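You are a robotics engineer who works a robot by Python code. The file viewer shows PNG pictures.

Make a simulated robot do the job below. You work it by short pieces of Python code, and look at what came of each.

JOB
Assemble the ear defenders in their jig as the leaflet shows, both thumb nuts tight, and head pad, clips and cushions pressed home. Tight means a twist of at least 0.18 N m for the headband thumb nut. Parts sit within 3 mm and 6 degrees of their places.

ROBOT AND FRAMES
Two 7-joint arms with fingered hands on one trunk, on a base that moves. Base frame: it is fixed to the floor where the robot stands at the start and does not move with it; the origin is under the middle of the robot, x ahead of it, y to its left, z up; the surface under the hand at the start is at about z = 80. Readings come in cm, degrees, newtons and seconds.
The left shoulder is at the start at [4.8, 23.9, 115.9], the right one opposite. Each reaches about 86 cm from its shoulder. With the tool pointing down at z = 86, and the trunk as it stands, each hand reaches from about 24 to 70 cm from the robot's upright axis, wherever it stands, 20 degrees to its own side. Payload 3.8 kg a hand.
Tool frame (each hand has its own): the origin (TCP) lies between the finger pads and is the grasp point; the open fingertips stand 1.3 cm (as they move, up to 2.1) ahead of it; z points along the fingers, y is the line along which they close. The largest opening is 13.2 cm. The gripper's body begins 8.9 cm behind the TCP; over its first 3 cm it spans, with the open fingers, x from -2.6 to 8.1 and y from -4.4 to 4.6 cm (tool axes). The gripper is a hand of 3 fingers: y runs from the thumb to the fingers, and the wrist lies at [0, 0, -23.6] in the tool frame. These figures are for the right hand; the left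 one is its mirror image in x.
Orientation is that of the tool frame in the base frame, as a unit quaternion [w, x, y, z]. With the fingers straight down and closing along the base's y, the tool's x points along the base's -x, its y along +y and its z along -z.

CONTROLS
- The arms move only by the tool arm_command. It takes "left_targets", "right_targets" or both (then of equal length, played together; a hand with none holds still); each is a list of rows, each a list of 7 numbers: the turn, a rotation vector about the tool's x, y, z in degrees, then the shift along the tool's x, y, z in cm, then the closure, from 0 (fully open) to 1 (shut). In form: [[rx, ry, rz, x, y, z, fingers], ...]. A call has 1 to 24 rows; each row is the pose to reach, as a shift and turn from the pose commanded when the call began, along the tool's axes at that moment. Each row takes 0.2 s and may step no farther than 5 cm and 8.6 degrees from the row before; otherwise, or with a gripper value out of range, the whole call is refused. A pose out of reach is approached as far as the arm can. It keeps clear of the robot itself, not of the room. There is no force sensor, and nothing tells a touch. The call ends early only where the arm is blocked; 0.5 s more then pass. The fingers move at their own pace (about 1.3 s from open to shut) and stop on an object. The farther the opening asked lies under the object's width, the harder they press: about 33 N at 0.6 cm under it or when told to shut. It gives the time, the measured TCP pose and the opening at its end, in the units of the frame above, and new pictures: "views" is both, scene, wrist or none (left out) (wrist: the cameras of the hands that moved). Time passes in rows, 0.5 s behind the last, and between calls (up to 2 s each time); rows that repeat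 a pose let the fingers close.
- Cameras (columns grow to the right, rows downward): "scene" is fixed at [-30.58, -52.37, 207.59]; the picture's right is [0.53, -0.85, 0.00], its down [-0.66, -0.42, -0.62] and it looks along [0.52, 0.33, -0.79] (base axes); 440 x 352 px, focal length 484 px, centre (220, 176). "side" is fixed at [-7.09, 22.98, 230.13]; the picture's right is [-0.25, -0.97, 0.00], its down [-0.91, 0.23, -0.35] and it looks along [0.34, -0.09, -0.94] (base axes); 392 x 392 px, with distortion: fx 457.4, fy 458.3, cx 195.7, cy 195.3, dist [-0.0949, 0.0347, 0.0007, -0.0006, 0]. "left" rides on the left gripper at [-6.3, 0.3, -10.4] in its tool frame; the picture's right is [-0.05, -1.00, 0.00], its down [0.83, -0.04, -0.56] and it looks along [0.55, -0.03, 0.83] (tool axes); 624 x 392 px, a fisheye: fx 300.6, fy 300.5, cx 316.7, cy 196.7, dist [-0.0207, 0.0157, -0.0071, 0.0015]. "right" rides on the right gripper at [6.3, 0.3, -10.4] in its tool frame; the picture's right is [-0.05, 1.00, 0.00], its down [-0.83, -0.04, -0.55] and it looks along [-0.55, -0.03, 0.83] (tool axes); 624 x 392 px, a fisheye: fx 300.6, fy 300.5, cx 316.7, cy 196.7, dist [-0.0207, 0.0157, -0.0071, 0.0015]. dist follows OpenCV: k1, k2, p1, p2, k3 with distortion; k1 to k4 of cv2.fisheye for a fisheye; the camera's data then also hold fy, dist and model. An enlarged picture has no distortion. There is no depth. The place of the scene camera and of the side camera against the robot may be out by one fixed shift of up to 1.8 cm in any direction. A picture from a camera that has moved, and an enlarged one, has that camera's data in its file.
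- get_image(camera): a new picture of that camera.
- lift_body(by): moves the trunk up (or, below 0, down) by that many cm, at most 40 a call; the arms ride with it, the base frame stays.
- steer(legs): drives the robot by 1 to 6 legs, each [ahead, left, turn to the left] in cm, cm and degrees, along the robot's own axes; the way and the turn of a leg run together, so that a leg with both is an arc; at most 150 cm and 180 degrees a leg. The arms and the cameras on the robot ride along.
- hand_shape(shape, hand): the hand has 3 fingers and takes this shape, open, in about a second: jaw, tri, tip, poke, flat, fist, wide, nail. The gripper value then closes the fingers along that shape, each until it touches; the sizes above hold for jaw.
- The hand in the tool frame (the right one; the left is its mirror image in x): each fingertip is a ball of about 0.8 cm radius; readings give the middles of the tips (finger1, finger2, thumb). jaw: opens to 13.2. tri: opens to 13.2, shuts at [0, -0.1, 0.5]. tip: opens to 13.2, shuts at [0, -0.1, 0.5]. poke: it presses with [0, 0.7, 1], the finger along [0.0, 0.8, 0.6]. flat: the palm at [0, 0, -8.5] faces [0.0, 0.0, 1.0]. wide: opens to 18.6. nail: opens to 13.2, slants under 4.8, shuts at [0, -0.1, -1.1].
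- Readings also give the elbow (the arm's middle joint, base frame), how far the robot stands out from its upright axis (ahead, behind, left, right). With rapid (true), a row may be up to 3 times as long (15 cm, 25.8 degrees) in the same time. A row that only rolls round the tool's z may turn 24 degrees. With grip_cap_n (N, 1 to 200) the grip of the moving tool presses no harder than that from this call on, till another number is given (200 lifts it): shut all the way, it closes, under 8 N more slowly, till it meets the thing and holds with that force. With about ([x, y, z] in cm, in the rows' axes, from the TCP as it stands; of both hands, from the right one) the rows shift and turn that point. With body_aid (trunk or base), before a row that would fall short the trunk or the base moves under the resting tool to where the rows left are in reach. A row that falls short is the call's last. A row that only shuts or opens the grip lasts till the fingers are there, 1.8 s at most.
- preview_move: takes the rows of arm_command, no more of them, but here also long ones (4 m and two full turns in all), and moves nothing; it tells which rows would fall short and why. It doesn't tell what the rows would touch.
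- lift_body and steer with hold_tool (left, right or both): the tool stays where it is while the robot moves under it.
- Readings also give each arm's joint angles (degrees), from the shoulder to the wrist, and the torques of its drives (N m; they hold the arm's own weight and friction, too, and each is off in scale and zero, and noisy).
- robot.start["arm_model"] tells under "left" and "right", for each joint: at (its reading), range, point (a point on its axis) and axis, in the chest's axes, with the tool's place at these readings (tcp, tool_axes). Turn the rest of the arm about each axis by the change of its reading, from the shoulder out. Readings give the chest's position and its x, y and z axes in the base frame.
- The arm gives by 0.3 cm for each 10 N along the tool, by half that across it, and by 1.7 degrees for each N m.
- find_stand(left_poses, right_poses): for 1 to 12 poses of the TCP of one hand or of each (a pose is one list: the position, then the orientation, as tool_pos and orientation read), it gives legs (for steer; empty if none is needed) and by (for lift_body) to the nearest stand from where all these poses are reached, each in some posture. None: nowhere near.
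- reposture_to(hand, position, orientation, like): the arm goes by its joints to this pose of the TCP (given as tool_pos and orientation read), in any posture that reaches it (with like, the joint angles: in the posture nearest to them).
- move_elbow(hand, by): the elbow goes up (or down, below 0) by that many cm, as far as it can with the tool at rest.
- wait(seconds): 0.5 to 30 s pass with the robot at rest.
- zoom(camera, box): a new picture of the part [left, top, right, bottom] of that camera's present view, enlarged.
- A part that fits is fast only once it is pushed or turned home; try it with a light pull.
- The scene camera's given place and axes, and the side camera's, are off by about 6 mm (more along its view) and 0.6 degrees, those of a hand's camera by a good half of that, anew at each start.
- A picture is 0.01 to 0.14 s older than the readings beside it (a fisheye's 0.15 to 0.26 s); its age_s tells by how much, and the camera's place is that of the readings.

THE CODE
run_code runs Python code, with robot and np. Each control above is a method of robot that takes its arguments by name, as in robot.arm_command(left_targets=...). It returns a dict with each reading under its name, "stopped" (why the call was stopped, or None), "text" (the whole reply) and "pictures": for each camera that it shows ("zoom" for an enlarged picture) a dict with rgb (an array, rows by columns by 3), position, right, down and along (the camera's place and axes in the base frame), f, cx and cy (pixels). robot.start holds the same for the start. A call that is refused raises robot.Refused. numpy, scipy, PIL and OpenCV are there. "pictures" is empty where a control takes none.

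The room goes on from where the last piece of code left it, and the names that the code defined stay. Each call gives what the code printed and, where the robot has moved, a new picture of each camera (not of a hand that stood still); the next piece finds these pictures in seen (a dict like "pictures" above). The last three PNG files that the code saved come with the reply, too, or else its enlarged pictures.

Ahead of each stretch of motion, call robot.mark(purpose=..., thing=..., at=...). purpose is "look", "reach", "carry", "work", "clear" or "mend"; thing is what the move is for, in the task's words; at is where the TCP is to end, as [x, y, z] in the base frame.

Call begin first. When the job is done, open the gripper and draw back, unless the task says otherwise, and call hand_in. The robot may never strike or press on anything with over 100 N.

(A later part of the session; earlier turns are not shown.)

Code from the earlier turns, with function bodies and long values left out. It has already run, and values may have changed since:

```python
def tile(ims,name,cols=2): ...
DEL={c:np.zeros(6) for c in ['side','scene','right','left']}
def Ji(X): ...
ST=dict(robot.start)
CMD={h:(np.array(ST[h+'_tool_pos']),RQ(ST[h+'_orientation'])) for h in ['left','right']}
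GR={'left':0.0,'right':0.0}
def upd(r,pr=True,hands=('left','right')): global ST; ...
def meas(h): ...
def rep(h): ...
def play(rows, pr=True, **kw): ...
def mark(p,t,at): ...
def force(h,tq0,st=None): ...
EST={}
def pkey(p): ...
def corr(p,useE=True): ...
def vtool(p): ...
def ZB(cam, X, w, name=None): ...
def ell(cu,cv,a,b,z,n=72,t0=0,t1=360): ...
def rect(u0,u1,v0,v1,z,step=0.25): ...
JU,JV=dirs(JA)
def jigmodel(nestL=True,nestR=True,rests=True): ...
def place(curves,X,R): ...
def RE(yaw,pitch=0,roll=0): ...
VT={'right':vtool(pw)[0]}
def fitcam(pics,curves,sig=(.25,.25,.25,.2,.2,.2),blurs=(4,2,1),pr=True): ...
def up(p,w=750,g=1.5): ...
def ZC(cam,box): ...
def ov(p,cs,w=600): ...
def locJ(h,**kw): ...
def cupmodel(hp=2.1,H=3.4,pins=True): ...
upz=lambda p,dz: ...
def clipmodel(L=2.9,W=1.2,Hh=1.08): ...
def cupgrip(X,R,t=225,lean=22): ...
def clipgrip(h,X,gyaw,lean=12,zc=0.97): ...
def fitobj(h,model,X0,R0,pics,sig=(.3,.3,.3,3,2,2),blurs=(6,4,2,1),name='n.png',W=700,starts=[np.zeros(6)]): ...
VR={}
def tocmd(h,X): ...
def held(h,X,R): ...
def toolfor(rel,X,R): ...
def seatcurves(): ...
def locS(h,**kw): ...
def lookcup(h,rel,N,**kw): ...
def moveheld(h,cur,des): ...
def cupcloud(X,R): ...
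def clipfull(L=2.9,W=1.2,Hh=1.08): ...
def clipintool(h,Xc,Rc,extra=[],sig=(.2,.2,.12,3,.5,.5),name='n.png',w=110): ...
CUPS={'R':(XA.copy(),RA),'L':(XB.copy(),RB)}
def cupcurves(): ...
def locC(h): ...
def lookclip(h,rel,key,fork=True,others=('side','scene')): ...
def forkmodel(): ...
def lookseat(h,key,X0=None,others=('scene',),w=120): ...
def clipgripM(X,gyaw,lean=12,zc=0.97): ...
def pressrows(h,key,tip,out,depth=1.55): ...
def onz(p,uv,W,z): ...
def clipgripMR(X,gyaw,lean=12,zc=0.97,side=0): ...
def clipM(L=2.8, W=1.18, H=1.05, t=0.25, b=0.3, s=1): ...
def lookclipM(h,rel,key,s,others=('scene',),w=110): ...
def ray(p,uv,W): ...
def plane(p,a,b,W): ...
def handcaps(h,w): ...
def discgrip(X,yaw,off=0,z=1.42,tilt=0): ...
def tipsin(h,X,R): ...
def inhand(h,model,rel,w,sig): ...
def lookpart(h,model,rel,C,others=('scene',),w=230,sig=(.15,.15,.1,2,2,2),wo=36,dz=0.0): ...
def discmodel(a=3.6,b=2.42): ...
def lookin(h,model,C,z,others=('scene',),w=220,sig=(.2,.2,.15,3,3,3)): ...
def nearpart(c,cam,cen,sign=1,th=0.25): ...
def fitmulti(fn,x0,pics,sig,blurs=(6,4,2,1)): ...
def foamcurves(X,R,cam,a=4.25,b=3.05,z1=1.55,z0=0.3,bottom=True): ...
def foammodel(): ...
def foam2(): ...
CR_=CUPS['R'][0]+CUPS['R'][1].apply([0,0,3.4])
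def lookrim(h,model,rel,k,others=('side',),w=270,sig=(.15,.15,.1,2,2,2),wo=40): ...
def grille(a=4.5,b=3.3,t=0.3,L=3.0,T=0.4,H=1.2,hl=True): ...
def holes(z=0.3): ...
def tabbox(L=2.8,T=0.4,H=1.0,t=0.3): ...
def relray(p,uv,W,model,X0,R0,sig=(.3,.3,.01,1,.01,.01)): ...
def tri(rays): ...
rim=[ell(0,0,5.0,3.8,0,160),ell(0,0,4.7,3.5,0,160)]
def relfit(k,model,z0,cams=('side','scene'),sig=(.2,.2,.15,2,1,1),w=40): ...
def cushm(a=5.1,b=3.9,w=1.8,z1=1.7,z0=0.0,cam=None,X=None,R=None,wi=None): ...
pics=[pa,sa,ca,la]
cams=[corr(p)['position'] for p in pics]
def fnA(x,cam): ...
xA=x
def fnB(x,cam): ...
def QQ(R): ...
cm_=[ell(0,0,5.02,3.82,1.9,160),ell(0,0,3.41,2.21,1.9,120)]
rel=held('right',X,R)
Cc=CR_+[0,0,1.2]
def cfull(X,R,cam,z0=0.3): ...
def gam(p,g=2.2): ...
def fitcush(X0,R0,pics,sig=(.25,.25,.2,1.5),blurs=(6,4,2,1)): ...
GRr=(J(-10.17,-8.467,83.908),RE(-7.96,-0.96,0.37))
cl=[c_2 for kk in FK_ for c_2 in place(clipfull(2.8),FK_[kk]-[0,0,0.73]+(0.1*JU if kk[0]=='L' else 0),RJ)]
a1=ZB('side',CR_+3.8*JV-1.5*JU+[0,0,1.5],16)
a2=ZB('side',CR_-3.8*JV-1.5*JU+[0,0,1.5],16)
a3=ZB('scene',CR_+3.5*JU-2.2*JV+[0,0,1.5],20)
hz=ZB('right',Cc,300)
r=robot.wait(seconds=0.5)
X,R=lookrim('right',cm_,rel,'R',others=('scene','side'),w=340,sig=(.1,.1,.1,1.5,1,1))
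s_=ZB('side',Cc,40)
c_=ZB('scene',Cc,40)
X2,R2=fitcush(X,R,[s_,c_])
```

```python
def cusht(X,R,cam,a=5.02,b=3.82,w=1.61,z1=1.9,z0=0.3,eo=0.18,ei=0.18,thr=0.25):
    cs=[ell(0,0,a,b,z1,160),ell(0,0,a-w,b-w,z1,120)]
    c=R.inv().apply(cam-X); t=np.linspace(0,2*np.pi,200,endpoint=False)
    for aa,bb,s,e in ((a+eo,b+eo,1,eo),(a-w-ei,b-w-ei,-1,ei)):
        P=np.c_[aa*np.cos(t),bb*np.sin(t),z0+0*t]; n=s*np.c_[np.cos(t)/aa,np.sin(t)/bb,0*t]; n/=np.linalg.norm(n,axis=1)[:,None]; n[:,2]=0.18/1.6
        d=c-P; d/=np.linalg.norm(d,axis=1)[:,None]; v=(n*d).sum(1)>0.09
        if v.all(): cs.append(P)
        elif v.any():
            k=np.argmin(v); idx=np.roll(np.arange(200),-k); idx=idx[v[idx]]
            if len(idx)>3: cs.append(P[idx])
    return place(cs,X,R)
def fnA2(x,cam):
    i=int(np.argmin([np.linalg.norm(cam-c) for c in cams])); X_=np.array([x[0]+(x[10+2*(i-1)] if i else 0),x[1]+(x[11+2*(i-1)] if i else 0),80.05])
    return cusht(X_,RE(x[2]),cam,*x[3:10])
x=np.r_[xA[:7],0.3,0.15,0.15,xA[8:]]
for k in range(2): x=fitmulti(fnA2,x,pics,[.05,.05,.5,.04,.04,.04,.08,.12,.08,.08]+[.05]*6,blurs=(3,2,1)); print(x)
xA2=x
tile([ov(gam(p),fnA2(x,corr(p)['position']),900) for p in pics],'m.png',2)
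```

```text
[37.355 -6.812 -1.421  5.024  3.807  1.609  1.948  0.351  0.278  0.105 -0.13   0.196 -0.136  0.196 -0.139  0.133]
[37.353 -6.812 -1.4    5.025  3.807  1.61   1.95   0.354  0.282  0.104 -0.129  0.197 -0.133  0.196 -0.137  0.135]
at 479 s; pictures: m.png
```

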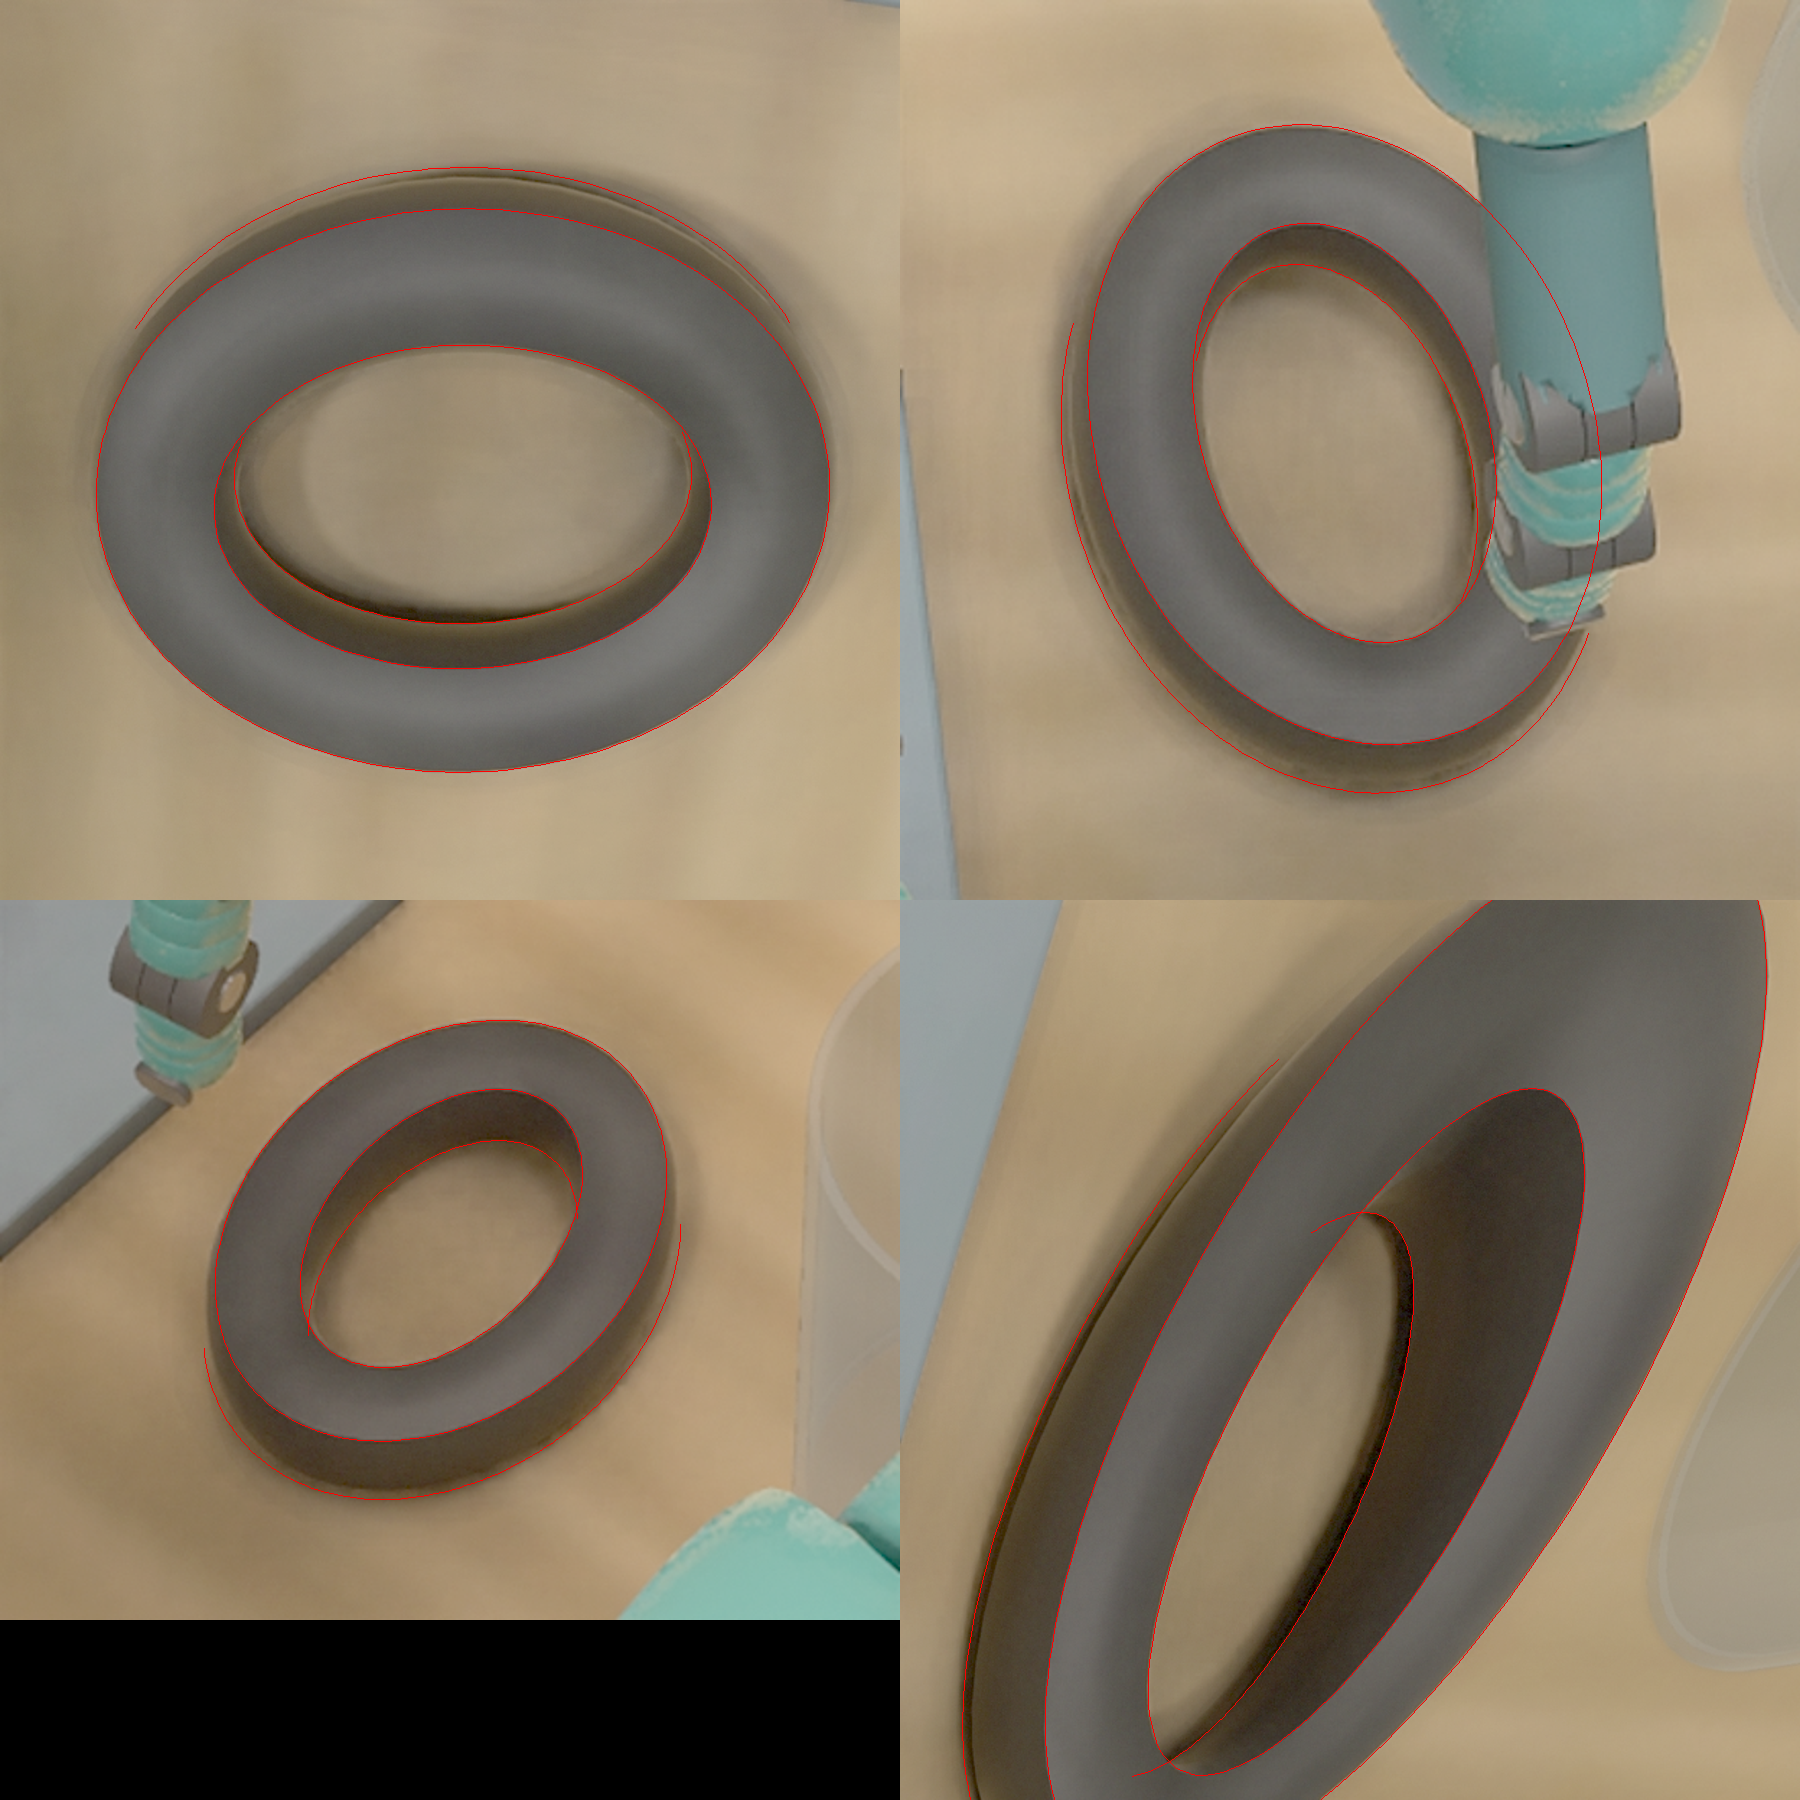

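```python
def cfull(X,R,cam): return cusht(X,R,cam,5.02,3.81,1.61,1.92,0.4,0.18,0.13)
cm_=[ell(0,0,5.02,3.81,1.92,160),ell(0,0,3.41,2.2,1.92,120)]
def lookcush(h,rel,k,GRk,fixed=('side','scene'),w=320):
    C=CUPS[k][0]+CUPS[k][1].apply([0,0,3.4])
    p=ZB(h,C+[0,0,1.2],w); pz=ZB(h,C+[0,0,-0.3],170); q=corr(p,False); Xv,Rv=vtool(p)
    X=Xv+Rv.apply(rel[0]); R=Rv*rel[1]
    # grille holes that can be seen through the ring
    hs=[]
    for c in place(holes(),*GRk):
        o=R.inv().apply(q['position']-X); d=R.inv().apply(c.mean(0)-q['position']); ok=True
        for z,aa,bb in ((1.92,3.2,2.0),(0.4,3.05,1.85)):
            P=o+d*(z-o[2])/d[2]; ok&=(P[0]/aa)**2+(P[1]/bb)**2<1
        if ok: hs.append(c)
    ps=[robot.zoom(camera=h,box=b)['pictures']['zoom'] for b in ([20,0,240,200],[200,0,424,200],[384,0,604,200])]+[pz]
    for p_ in ps: p_['cam']=h
    fitcam(ps,jigmodel(nestL=False,nestR=False)+cl*2+hs*3+place(rect(-1.4,1.4,-0.2,0.2,1.3,.06),*GRk))
    VT[h],VR[h]=vtool(p); X=VT[h]+VR[h].apply(rel[0]); R=VR[h]*rel[1]
    X,R=fitobj(h,cm_,X,R,[p],sig=(.1,.1,.1,1.5,1,1),name=None)
    print(len(hs),'holes; hand:',Ji(X)-Ji(C),(CUPS[k][1].inv()*R).as_euler('ZYX',degrees=True))
    fx=[ZB(c,C+[0,0,1.2],40) for c in fixed]; X2,R2=fitcush(X,R,[gam(f_,1.6) for f_ in fx],sig=(.15,.15,.12,.7),blurs=(4,2,1)); print('fixed:',Ji(X2)-Ji(C),(CUPS[k][1].inv()*R2).as_euler('ZYX',degrees=True))
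    tile([ov(gam(p,2.4),place(cm_,X,R)+hs+cl,650)]+[ov(gam(f_),cfull(X2,R2,corr(f_)['position']),650) for f_ in fx],'m.png',3)
    return X,R,X2
X,R,X2=lookcush('right',rel,'R',GRr)
```

```text
cam fit [-0.186 -0.126  0.102  0.249 -0.191  0.422] score 6529 tool [27.347  8.169 87.121] vs cmd [-0.25  -0.     0.075] [ 0.278  0.145 -0.431]
score 669 at [27.422  8.246 85.28 ] J [-10.455  -8.472  85.28 ] ypr [-9.862 -0.461  0.585]
  in tool [0.076 0.058 1.841] tool vs cmd [-0.25  -0.     0.075]
12 holes; hand: [-0.204  0.112  0.47 ] [-0.715  0.517  0.247]
fixed: [-0.196  0.234  0.526] [-0.092  0.521  0.258]
at 479 s; pictures: m.png
```

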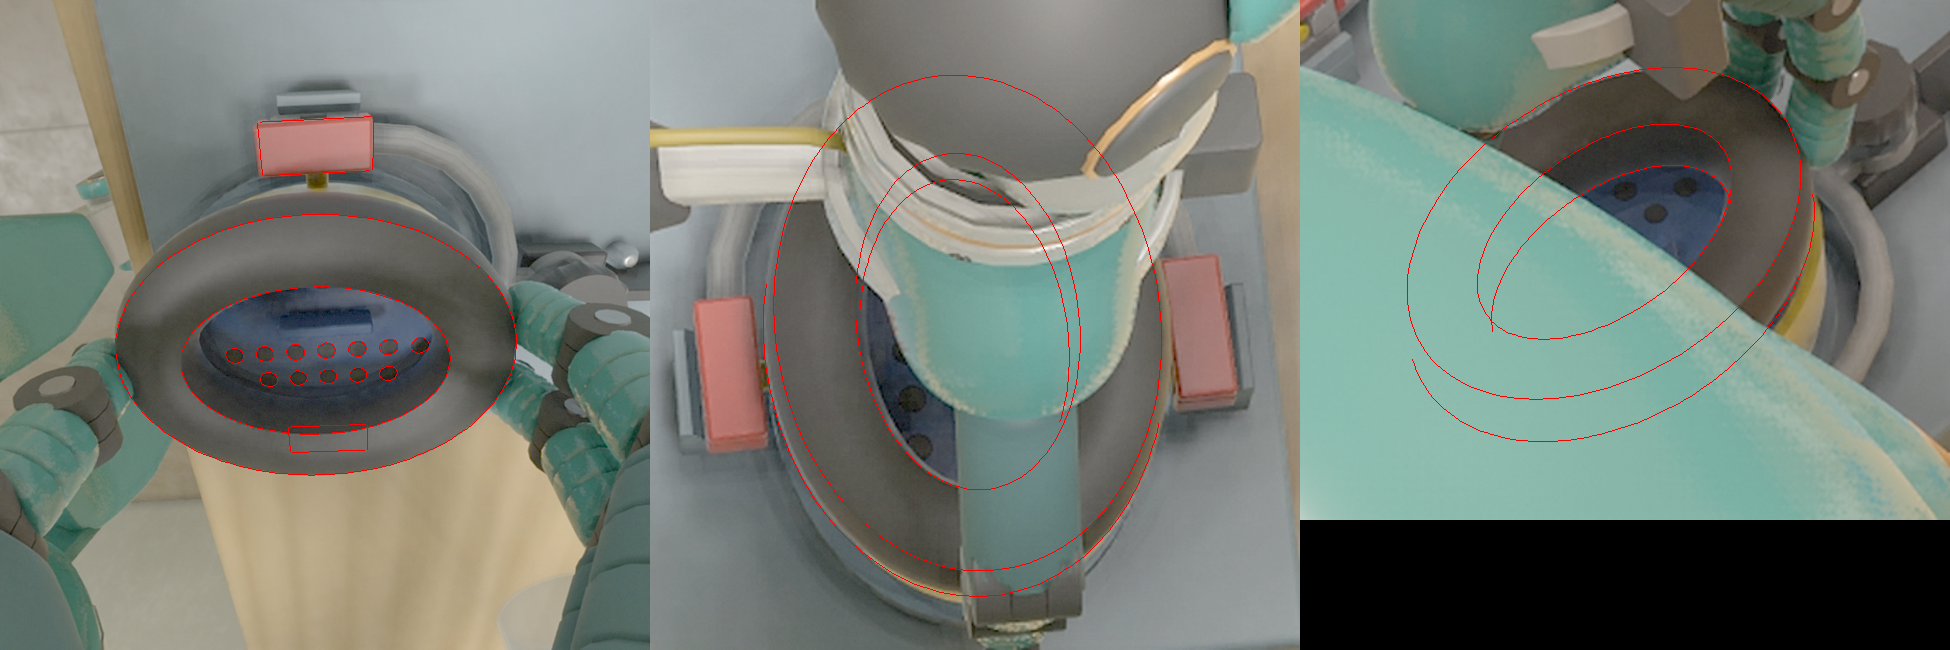

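```python
rel=held('right',X,R); X0,R0=CMD['right']; tq0=list(ST['right_joint torques']); g=GR['right']
d=0.16*JU-0.2*JV
r=play({'right':[(X0+d+[0,0,-0.2],R0,g),(X0+d+[0,0,-0.4],R0,g),(X0+d+[0,0,-0.4],R0,g)]})
print(force('right',tq0))
X,R,X2=lookcush('right',rel,'R',GRr)
```

```text
t=479.4 right at [27.54  7.97 86.83] d=[-0.181  0.024  0.184] dR=[ 0.07   0.326 -0.042] w=9.12 elbow=[37.54, -19.93, 115.94] v=-34.6
   q=[107.4, 12.4, -84.5, 105.3, 86.7, -79.2, 124.5] tq=[14.64, 4.02, 5.09, 0.51, 0.15, 0.03, 0.0]
   tips=[[1.18, 5.38, 0.59], [-1.24, 5.34, 0.58], [0.05, -5.63, 0.52]]
[ 0.305 -0.875  0.543  0.194  0.081  0.109]
cam fit [-0.185 -0.066  0.061  0.227 -0.045  0.332] score 6453 tool [27.483  7.97  86.809] vs cmd [-0.238  0.024  0.163] [ 0.269  0.17  -0.386]
score 671 at [27.553  8.057 84.982] J [-10.294  -8.637  84.982] ypr [-9.921 -0.237  0.756]
  in tool [0.085 0.052 1.828] tool vs cmd [-0.238  0.024  0.163]
12 holes; hand: [-0.043 -0.053  0.172] [-0.776  0.741  0.417]
fixed: [-0.038  0.096  0.101] [-0.189  0.744  0.427]
at 479 s; pictures: scene, right, side, m.png
```

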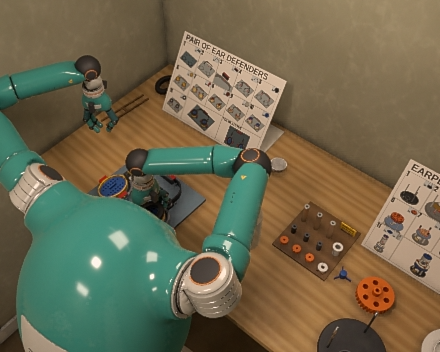

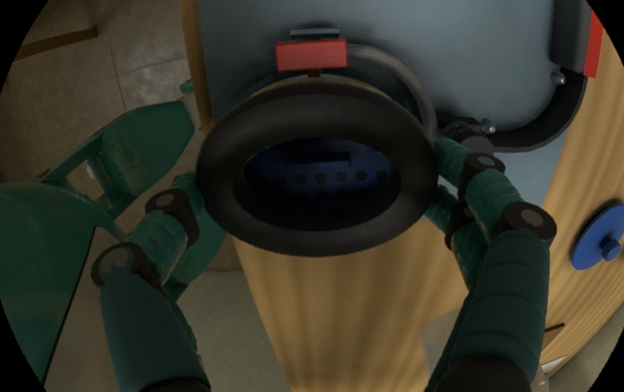

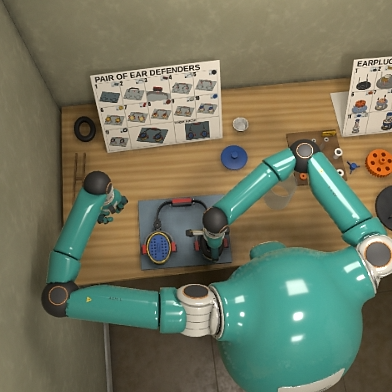

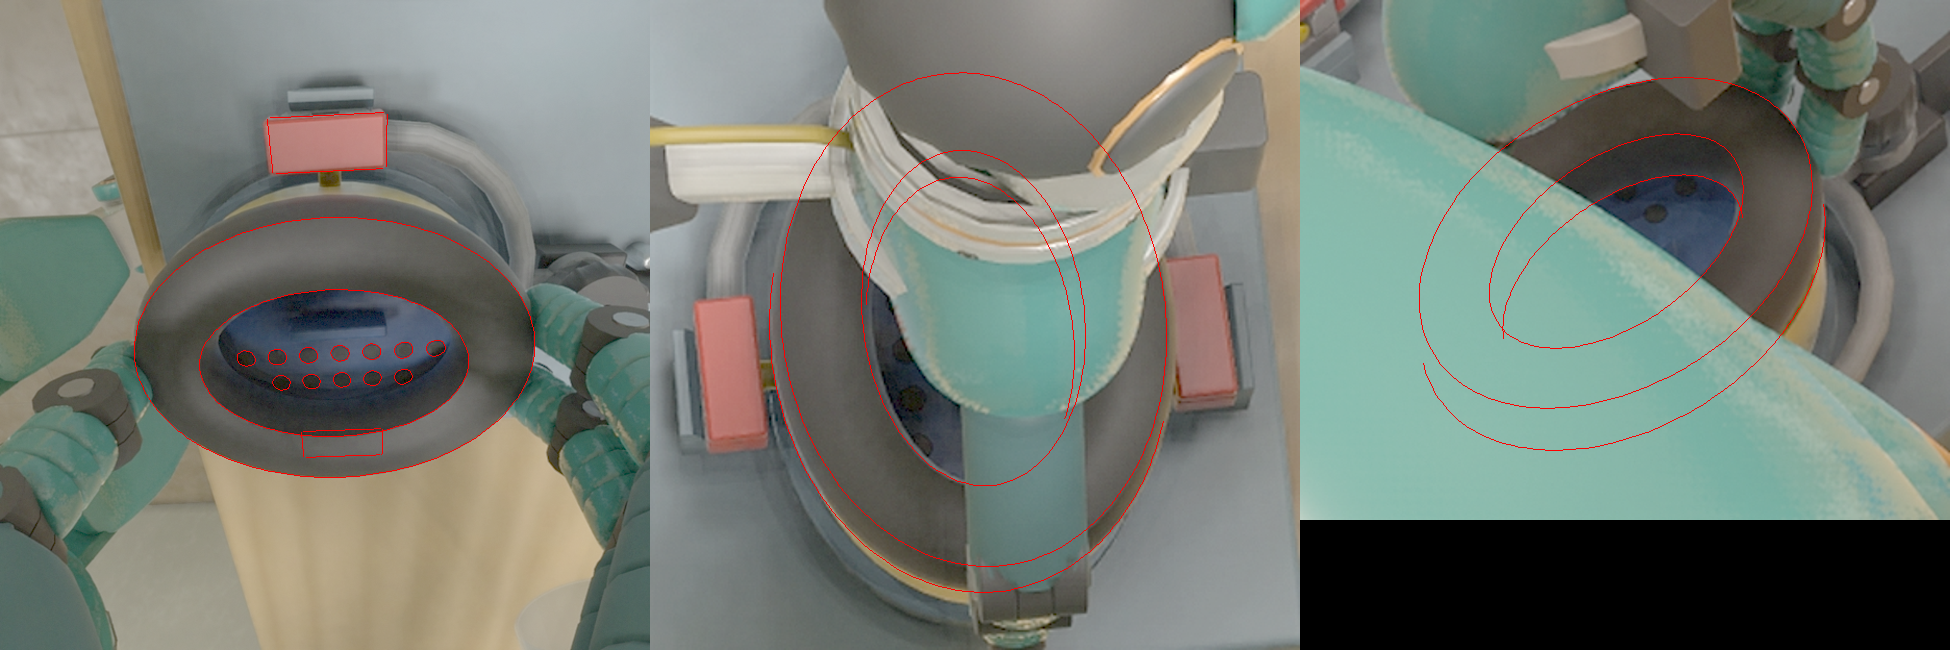

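```python
X0,R0=CMD['right']; tq0=list(ST['right_joint torques']); g=GR['right']; Xhov=X0.copy(); Xm0=meas('right')[0]
d=-0.03*JV
r=play({'right':[(X0+d+[0,0,-0.35],R0,g),(X0+d+[0,0,-0.7],R0,g),(X0+d+[0,0,-0.7],R0,g)]})
print(force('right',tq0),meas('right')[0]-Xm0)
X,R,X2=lookcush('right',rel,'R',GRr)
```

```text
t=480.1 right at [27.68  7.84 86.14] d=[-0.036 -0.076  0.194] dR=[ 0.231  0.313 -0.042] w=9.12 elbow=[37.34, -19.61, 115.54] v=-34.3
   q=[106.9, 12.3, -85.0, 105.0, 86.1, -78.8, 124.3] tq=[12.13, 3.56, 3.33, 0.42, 0.01, 0.58, -0.1]
   tips=[[1.18, 5.38, 0.59], [-1.24, 5.34, 0.58], [0.05, -5.63, 0.52]]
[-0.257 -1.702  8.353 -0.145 -0.167 -0.093] [ 0.14 -0.13 -0.69]
cam fit [-0.167 -0.187  0.181  0.173 -0.092  0.366] score 5991 tool [27.496  7.994 86.26 ] vs cmd [-0.22   0.078  0.314] [ 0.29   0.136 -0.367]
score 650 at [27.567  8.07  84.455] J [-10.283  -8.622  84.455] ypr [-9.35  -0.511  0.522]
  in tool [0.074 0.053 1.805] tool vs cmd [-0.22   0.078  0.314]
12 holes; hand: [-0.032 -0.038 -0.355] [-0.203  0.47   0.193]
fixed: [ 0.024  0.071 -0.328] [0.04  0.471 0.197]
at 480 s; pictures: scene, right, side, m.png
```

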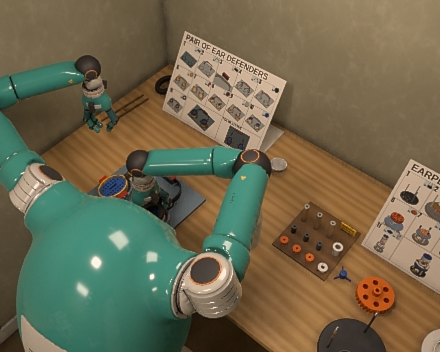

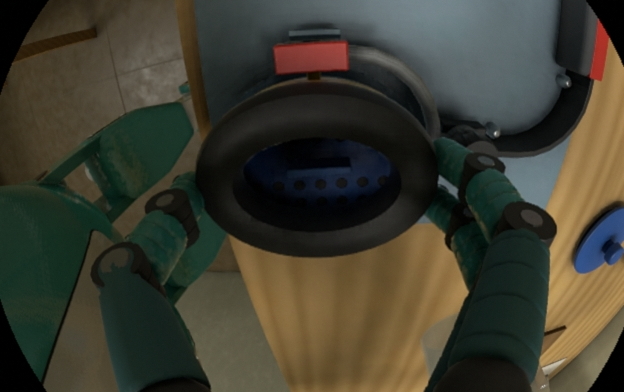

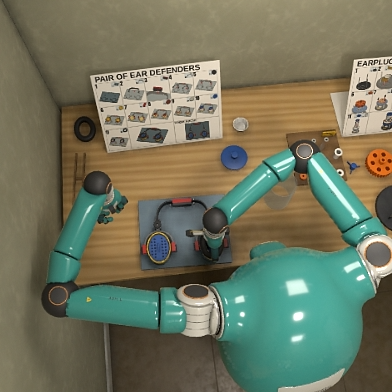

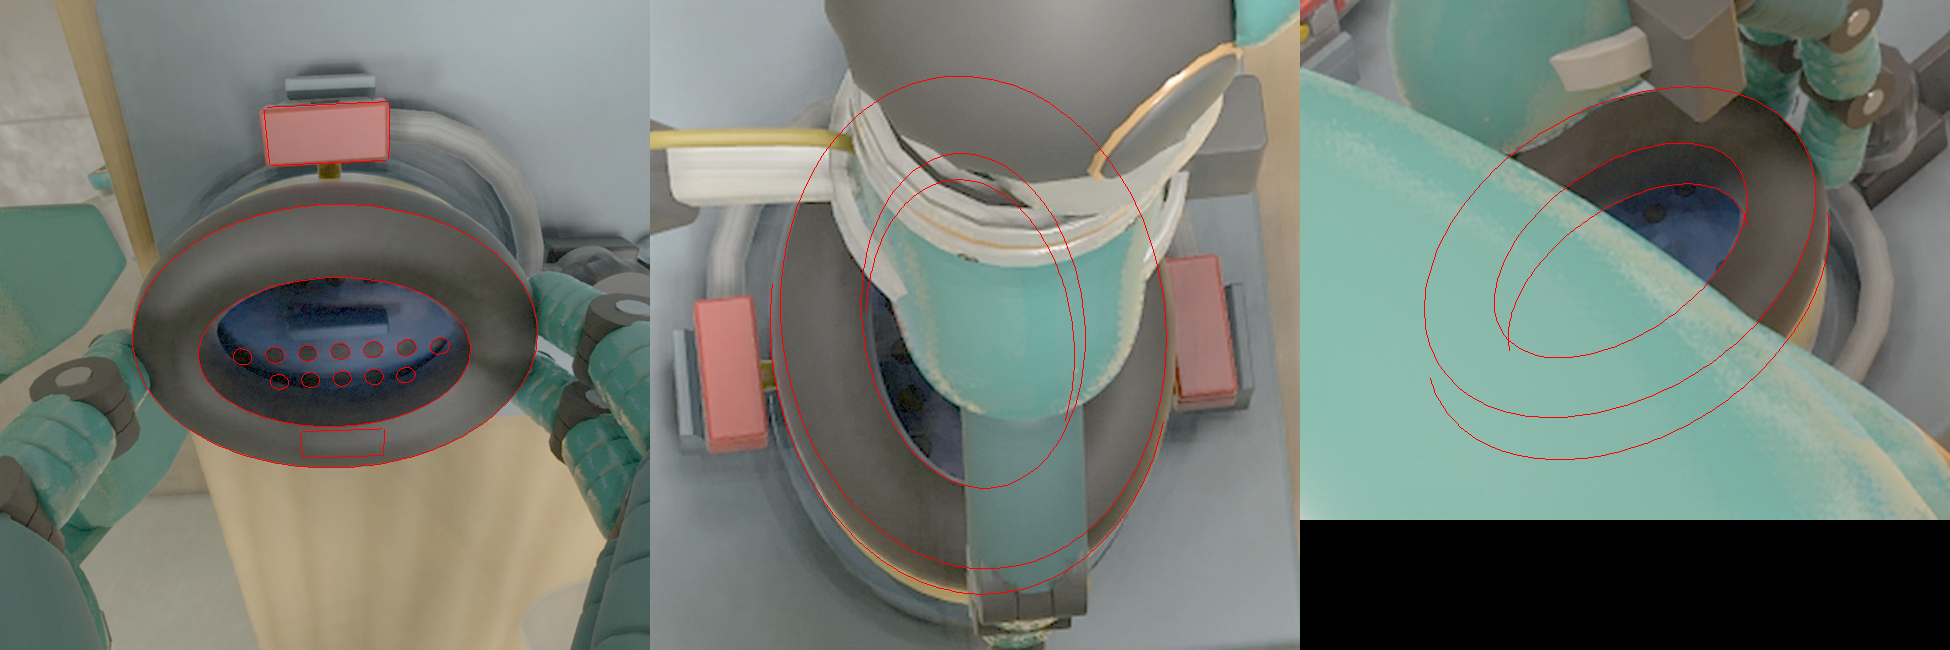

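```python
X0,R0=CMD['right']; g=GR['right']; Xseat=X0.copy()
mark('work','first cushion (press home)',meas('right')[0])
r=play({'right':[(X0+[0,0,-0.4],R0,g),(X0+[0,0,-0.8],R0,g),(X0+[0,0,-0.8],R0,g)]})
print(force('right',tq0),meas('right')[0]-Xm0)
X,R,X2=lookcush('right',rel,'R',GRr)
```

```text
t=480.9 right at [27.7   7.89 86.12] d=[-0.016 -0.026  0.974] dR=[ 0.206 -0.01  -0.042] w=8.92 elbow=[37.69, -19.76, 115.56] v=-34.4
   q=[106.7, 12.1, -85.2, 105.0, 85.6, -78.8, 124.5] tq=[8.08, 1.1, -2.24, 1.09, 0.18, 0.86, -0.15]
   tips=[[1.27, 5.35, 0.55], [-1.22, 5.23, 0.48], [-0.07, -5.8, 0.43]]
[ 1.683 -2.556 25.69  -0.129  0.021 -0.154] [ 0.16 -0.08 -0.71]
cam fit [-0.208 -0.098 -0.     0.148 -0.03   0.248] score 5457 tool [27.554  8.001 86.162] vs cmd [-0.162  0.085  1.016] [ 0.315 -0.08  -0.335]
score 657 at [27.608  8.057 84.484] J [-10.24   -8.628  84.484] ypr [-9.097 -0.782  0.043]
  in tool [0.05  0.034 1.679] tool vs cmd [-0.162  0.085  1.016]
9 holes; hand: [ 0.011 -0.044 -0.326] [ 0.052  0.201 -0.282]
fixed: [ 0.024  0.056 -0.324] [ 0.157  0.202 -0.28 ]
at 481 s; pictures: scene, side, m.png
```

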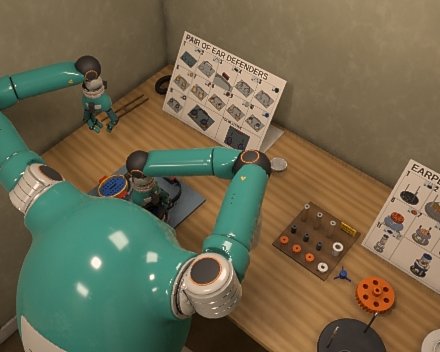

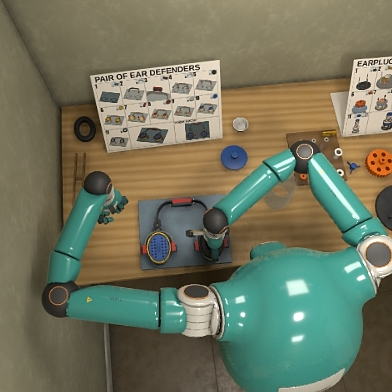

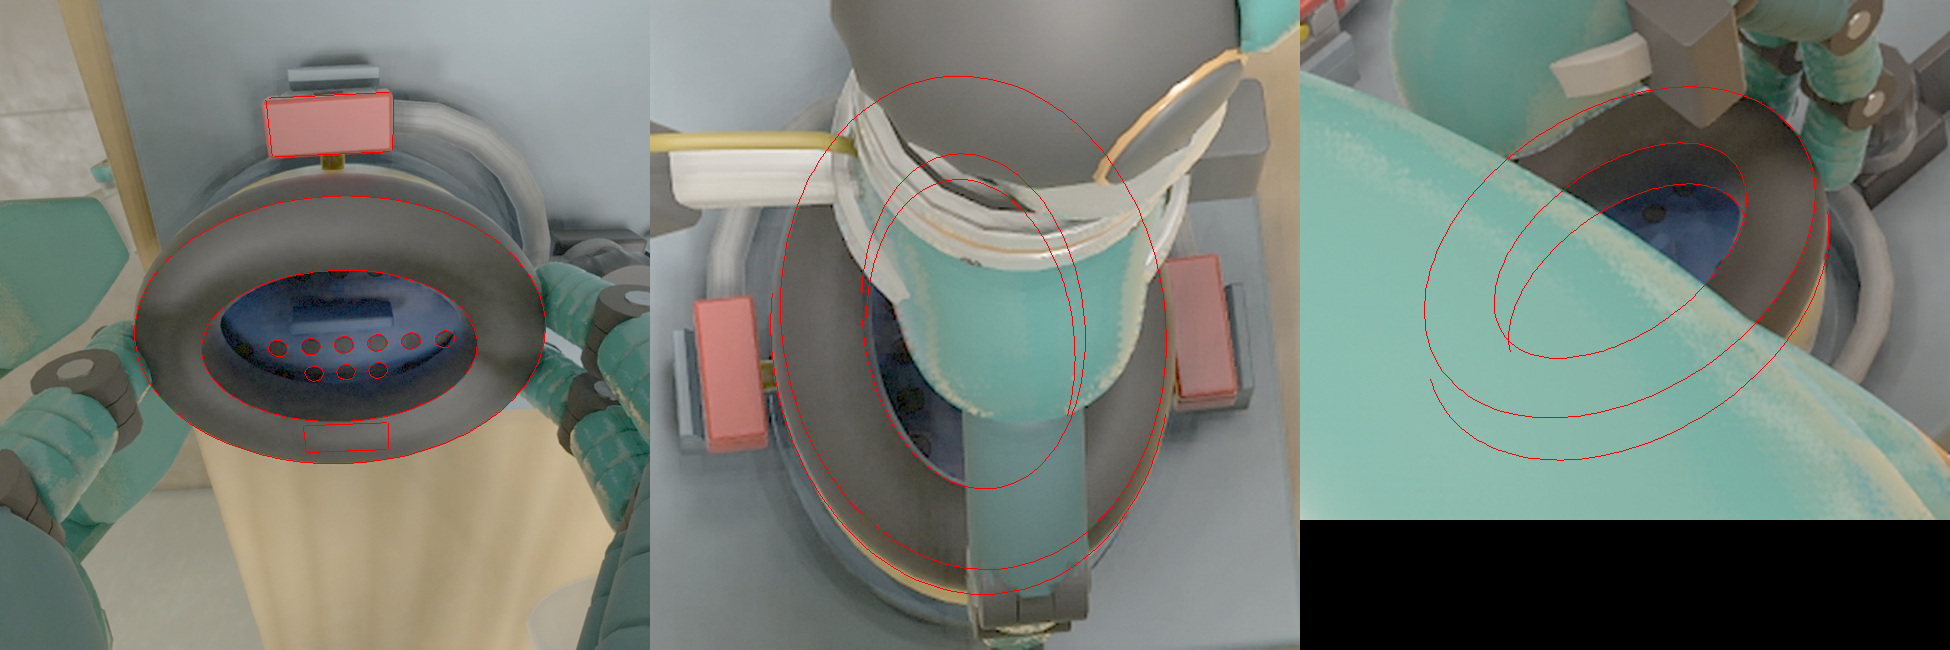

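```python
X0,R0=CMD['right']; g=GR['right']
box=[200,20,440,260]
r=play({'right':[(X0+[0,0,-0.3],R0,g)]}); print(force('right',tq0))
b0=ZC('right',box); s0_=ZB('scene',CR_+3*JU-3*JV,26); d0_=ZB('side',CR_,40)
Xp=np.array([X0[0],X0[1],86.42])
r=play({'right':[(X0+[0,0,0.5],R0,g),(Xp,R0,g),(Xp,R0,g)]}); print(force('right',tq0))
b1=ZC('right',box); s1_=ZB('scene',CR_+3*JU-3*JV,26); d1_=ZB('side',CR_,40)
def anag(a,b,g=2.4,w=950):
    A=np.array(up(a,w,g).convert('L')); B=np.array(up(b,w,g).convert('L')); return np.dstack([A,B,B])
tile([anag(b0,b1),anag(s0_,s1_)],'m.png',2); tile([up(b0,950,2.4),up(b1,950,2.4)],'n.png',2)
```

```text
t=481.3 right at [27.75  7.9  86.09] d=[ 0.034 -0.016  1.244] dR=[ 0.206 -0.01  -0.042] w=8.89 elbow=[37.69, -19.76, 115.56] v=-34.4
   q=[106.7, 12.1, -85.2, 104.8, 85.7, -78.8, 124.2] tq=[6.73, 0.25, -3.54, 0.02, -0.35, 1.21, -0.13]
   tips=[[1.25, 5.29, 0.46], [-1.19, 5.17, 0.55], [-0.07, -5.8, 0.43]]
[ 0.474 -5.44  32.498 -0.026  0.068 -0.134]
t=482.3 right at [27.6   7.98 86.38] d=[-0.116  0.064 -0.04 ] dR=[-0.204 -0.059 -0.043] w=8.84 elbow=[37.52, -19.58, 116.02] v=-34.2
   q=[107.7, 12.1, -85.4, 105.1, 86.5, -78.6, 124.6] tq=[15.31, 4.95, 5.74, 1.33, 0.24, 0.12, -0.06]
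   tips=[[1.25, 5.29, 0.46], [-1.19, 5.17, 0.55], [-0.07, -5.8, 0.43]]
[ 0.149  0.921 -2.948 -0.211 -0.082 -0.061]
at 482 s; pictures: scene, side, m.png, n.png
```

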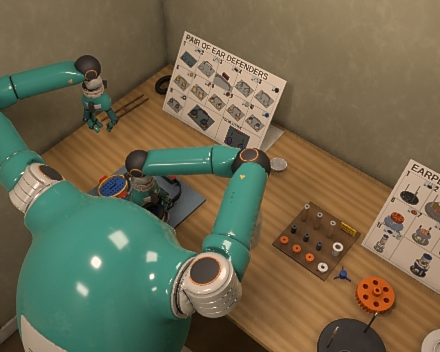

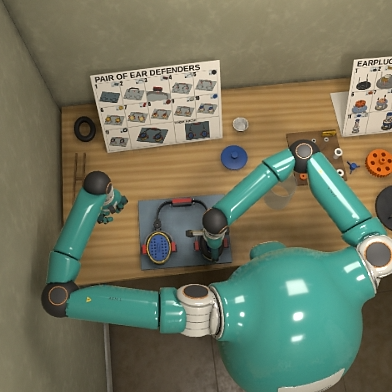

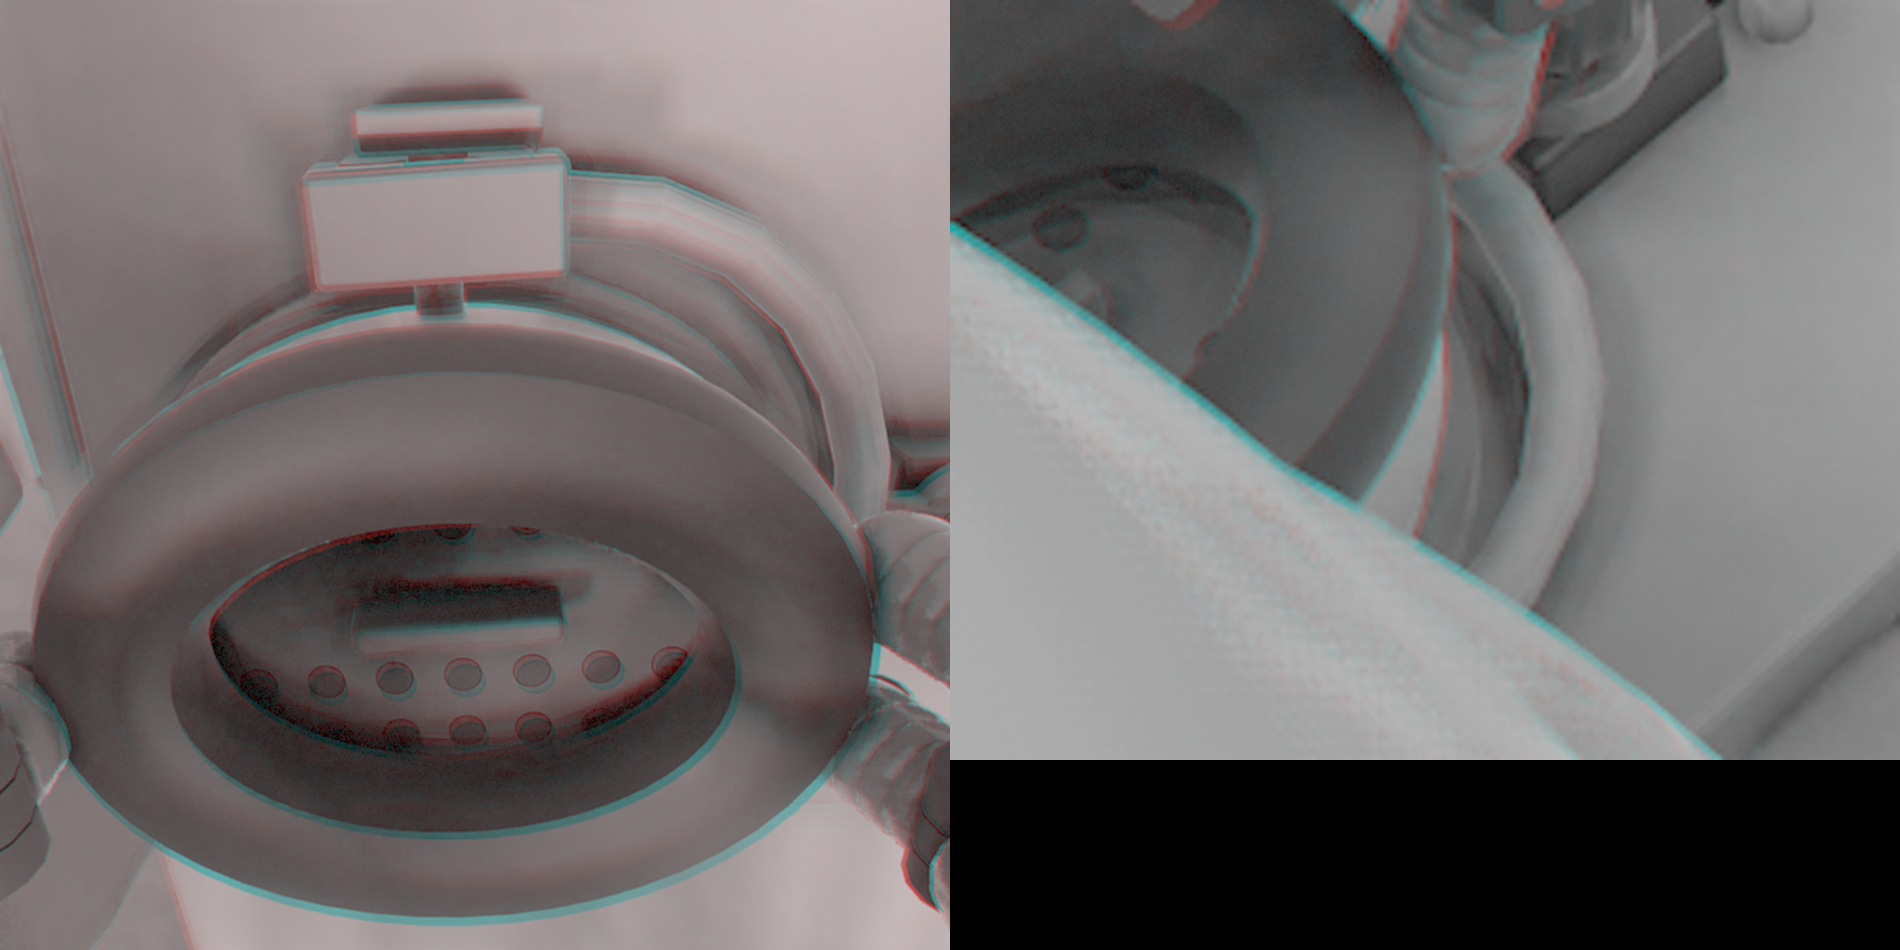

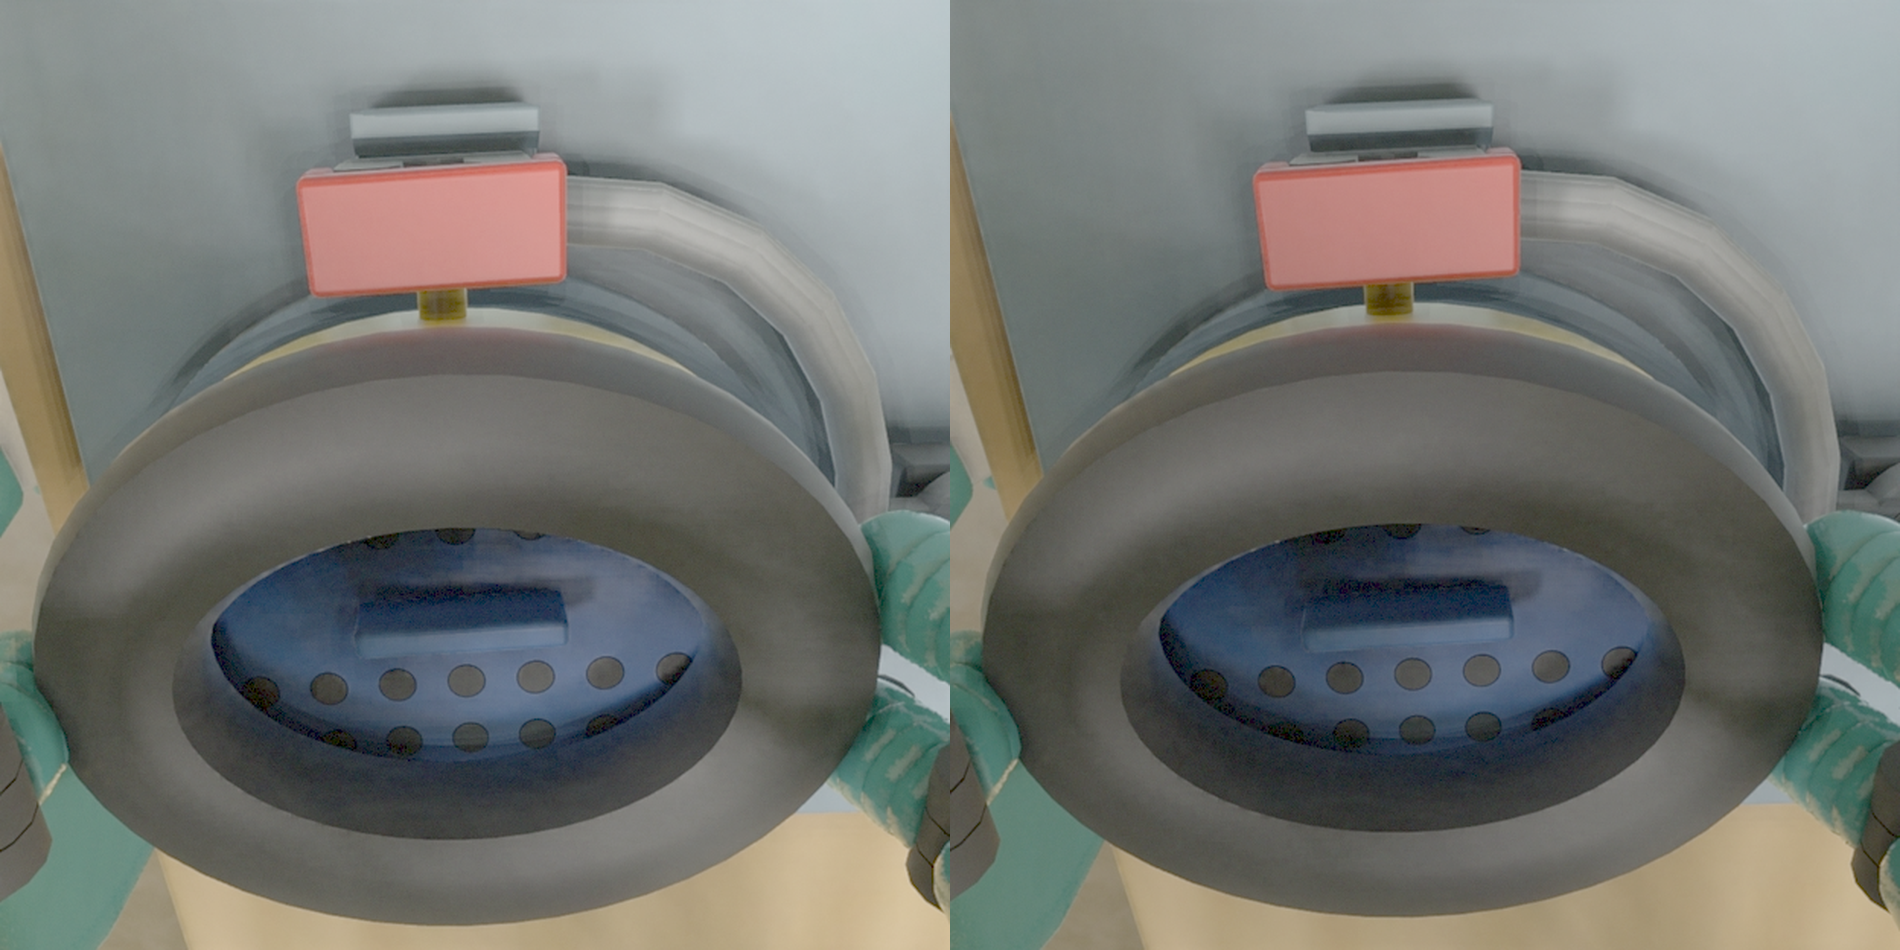

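```python
X0,R0=CMD['right']; g=GR['right']
Xp=X0+[0.06,-0.03,0.27]
r=play({'right':[(Xp,R0,g),(Xp,R0,g)]}); print(force('right',tq0))
b2=ZC('right',box); s2_=ZB('scene',CR_+3*JU-3*JV,26); d2_=ZB('side',CR_,40)
tile([anag(b1,b2),anag(s0_,s2_)],'m.png',2); tile([up(s0_,950,2.4),up(s2_,950,2.4)],'n.png',2)
```

```text
t=482.8 right at [27.65  7.81 86.73] d=[-0.126 -0.076  0.04 ] dR=[-0.204 -0.059 -0.043] w=8.84 elbow=[37.53, -19.81, 116.33] v=-34.4
   q=[107.8, 12.5, -85.1, 105.4, 86.8, -78.8, 124.6] tq=[14.48, 4.89, 4.53, 0.85, 0.16, 0.06, -0.16]
   tips=[[1.25, 5.29, 0.46], [-1.19, 5.17, 0.55], [-0.07, -5.8, 0.43]]
[-0.659  0.886  0.727 -0.181 -0.167 -0.154]
at 483 s; pictures: scene, right, side, m.png, n.png
```

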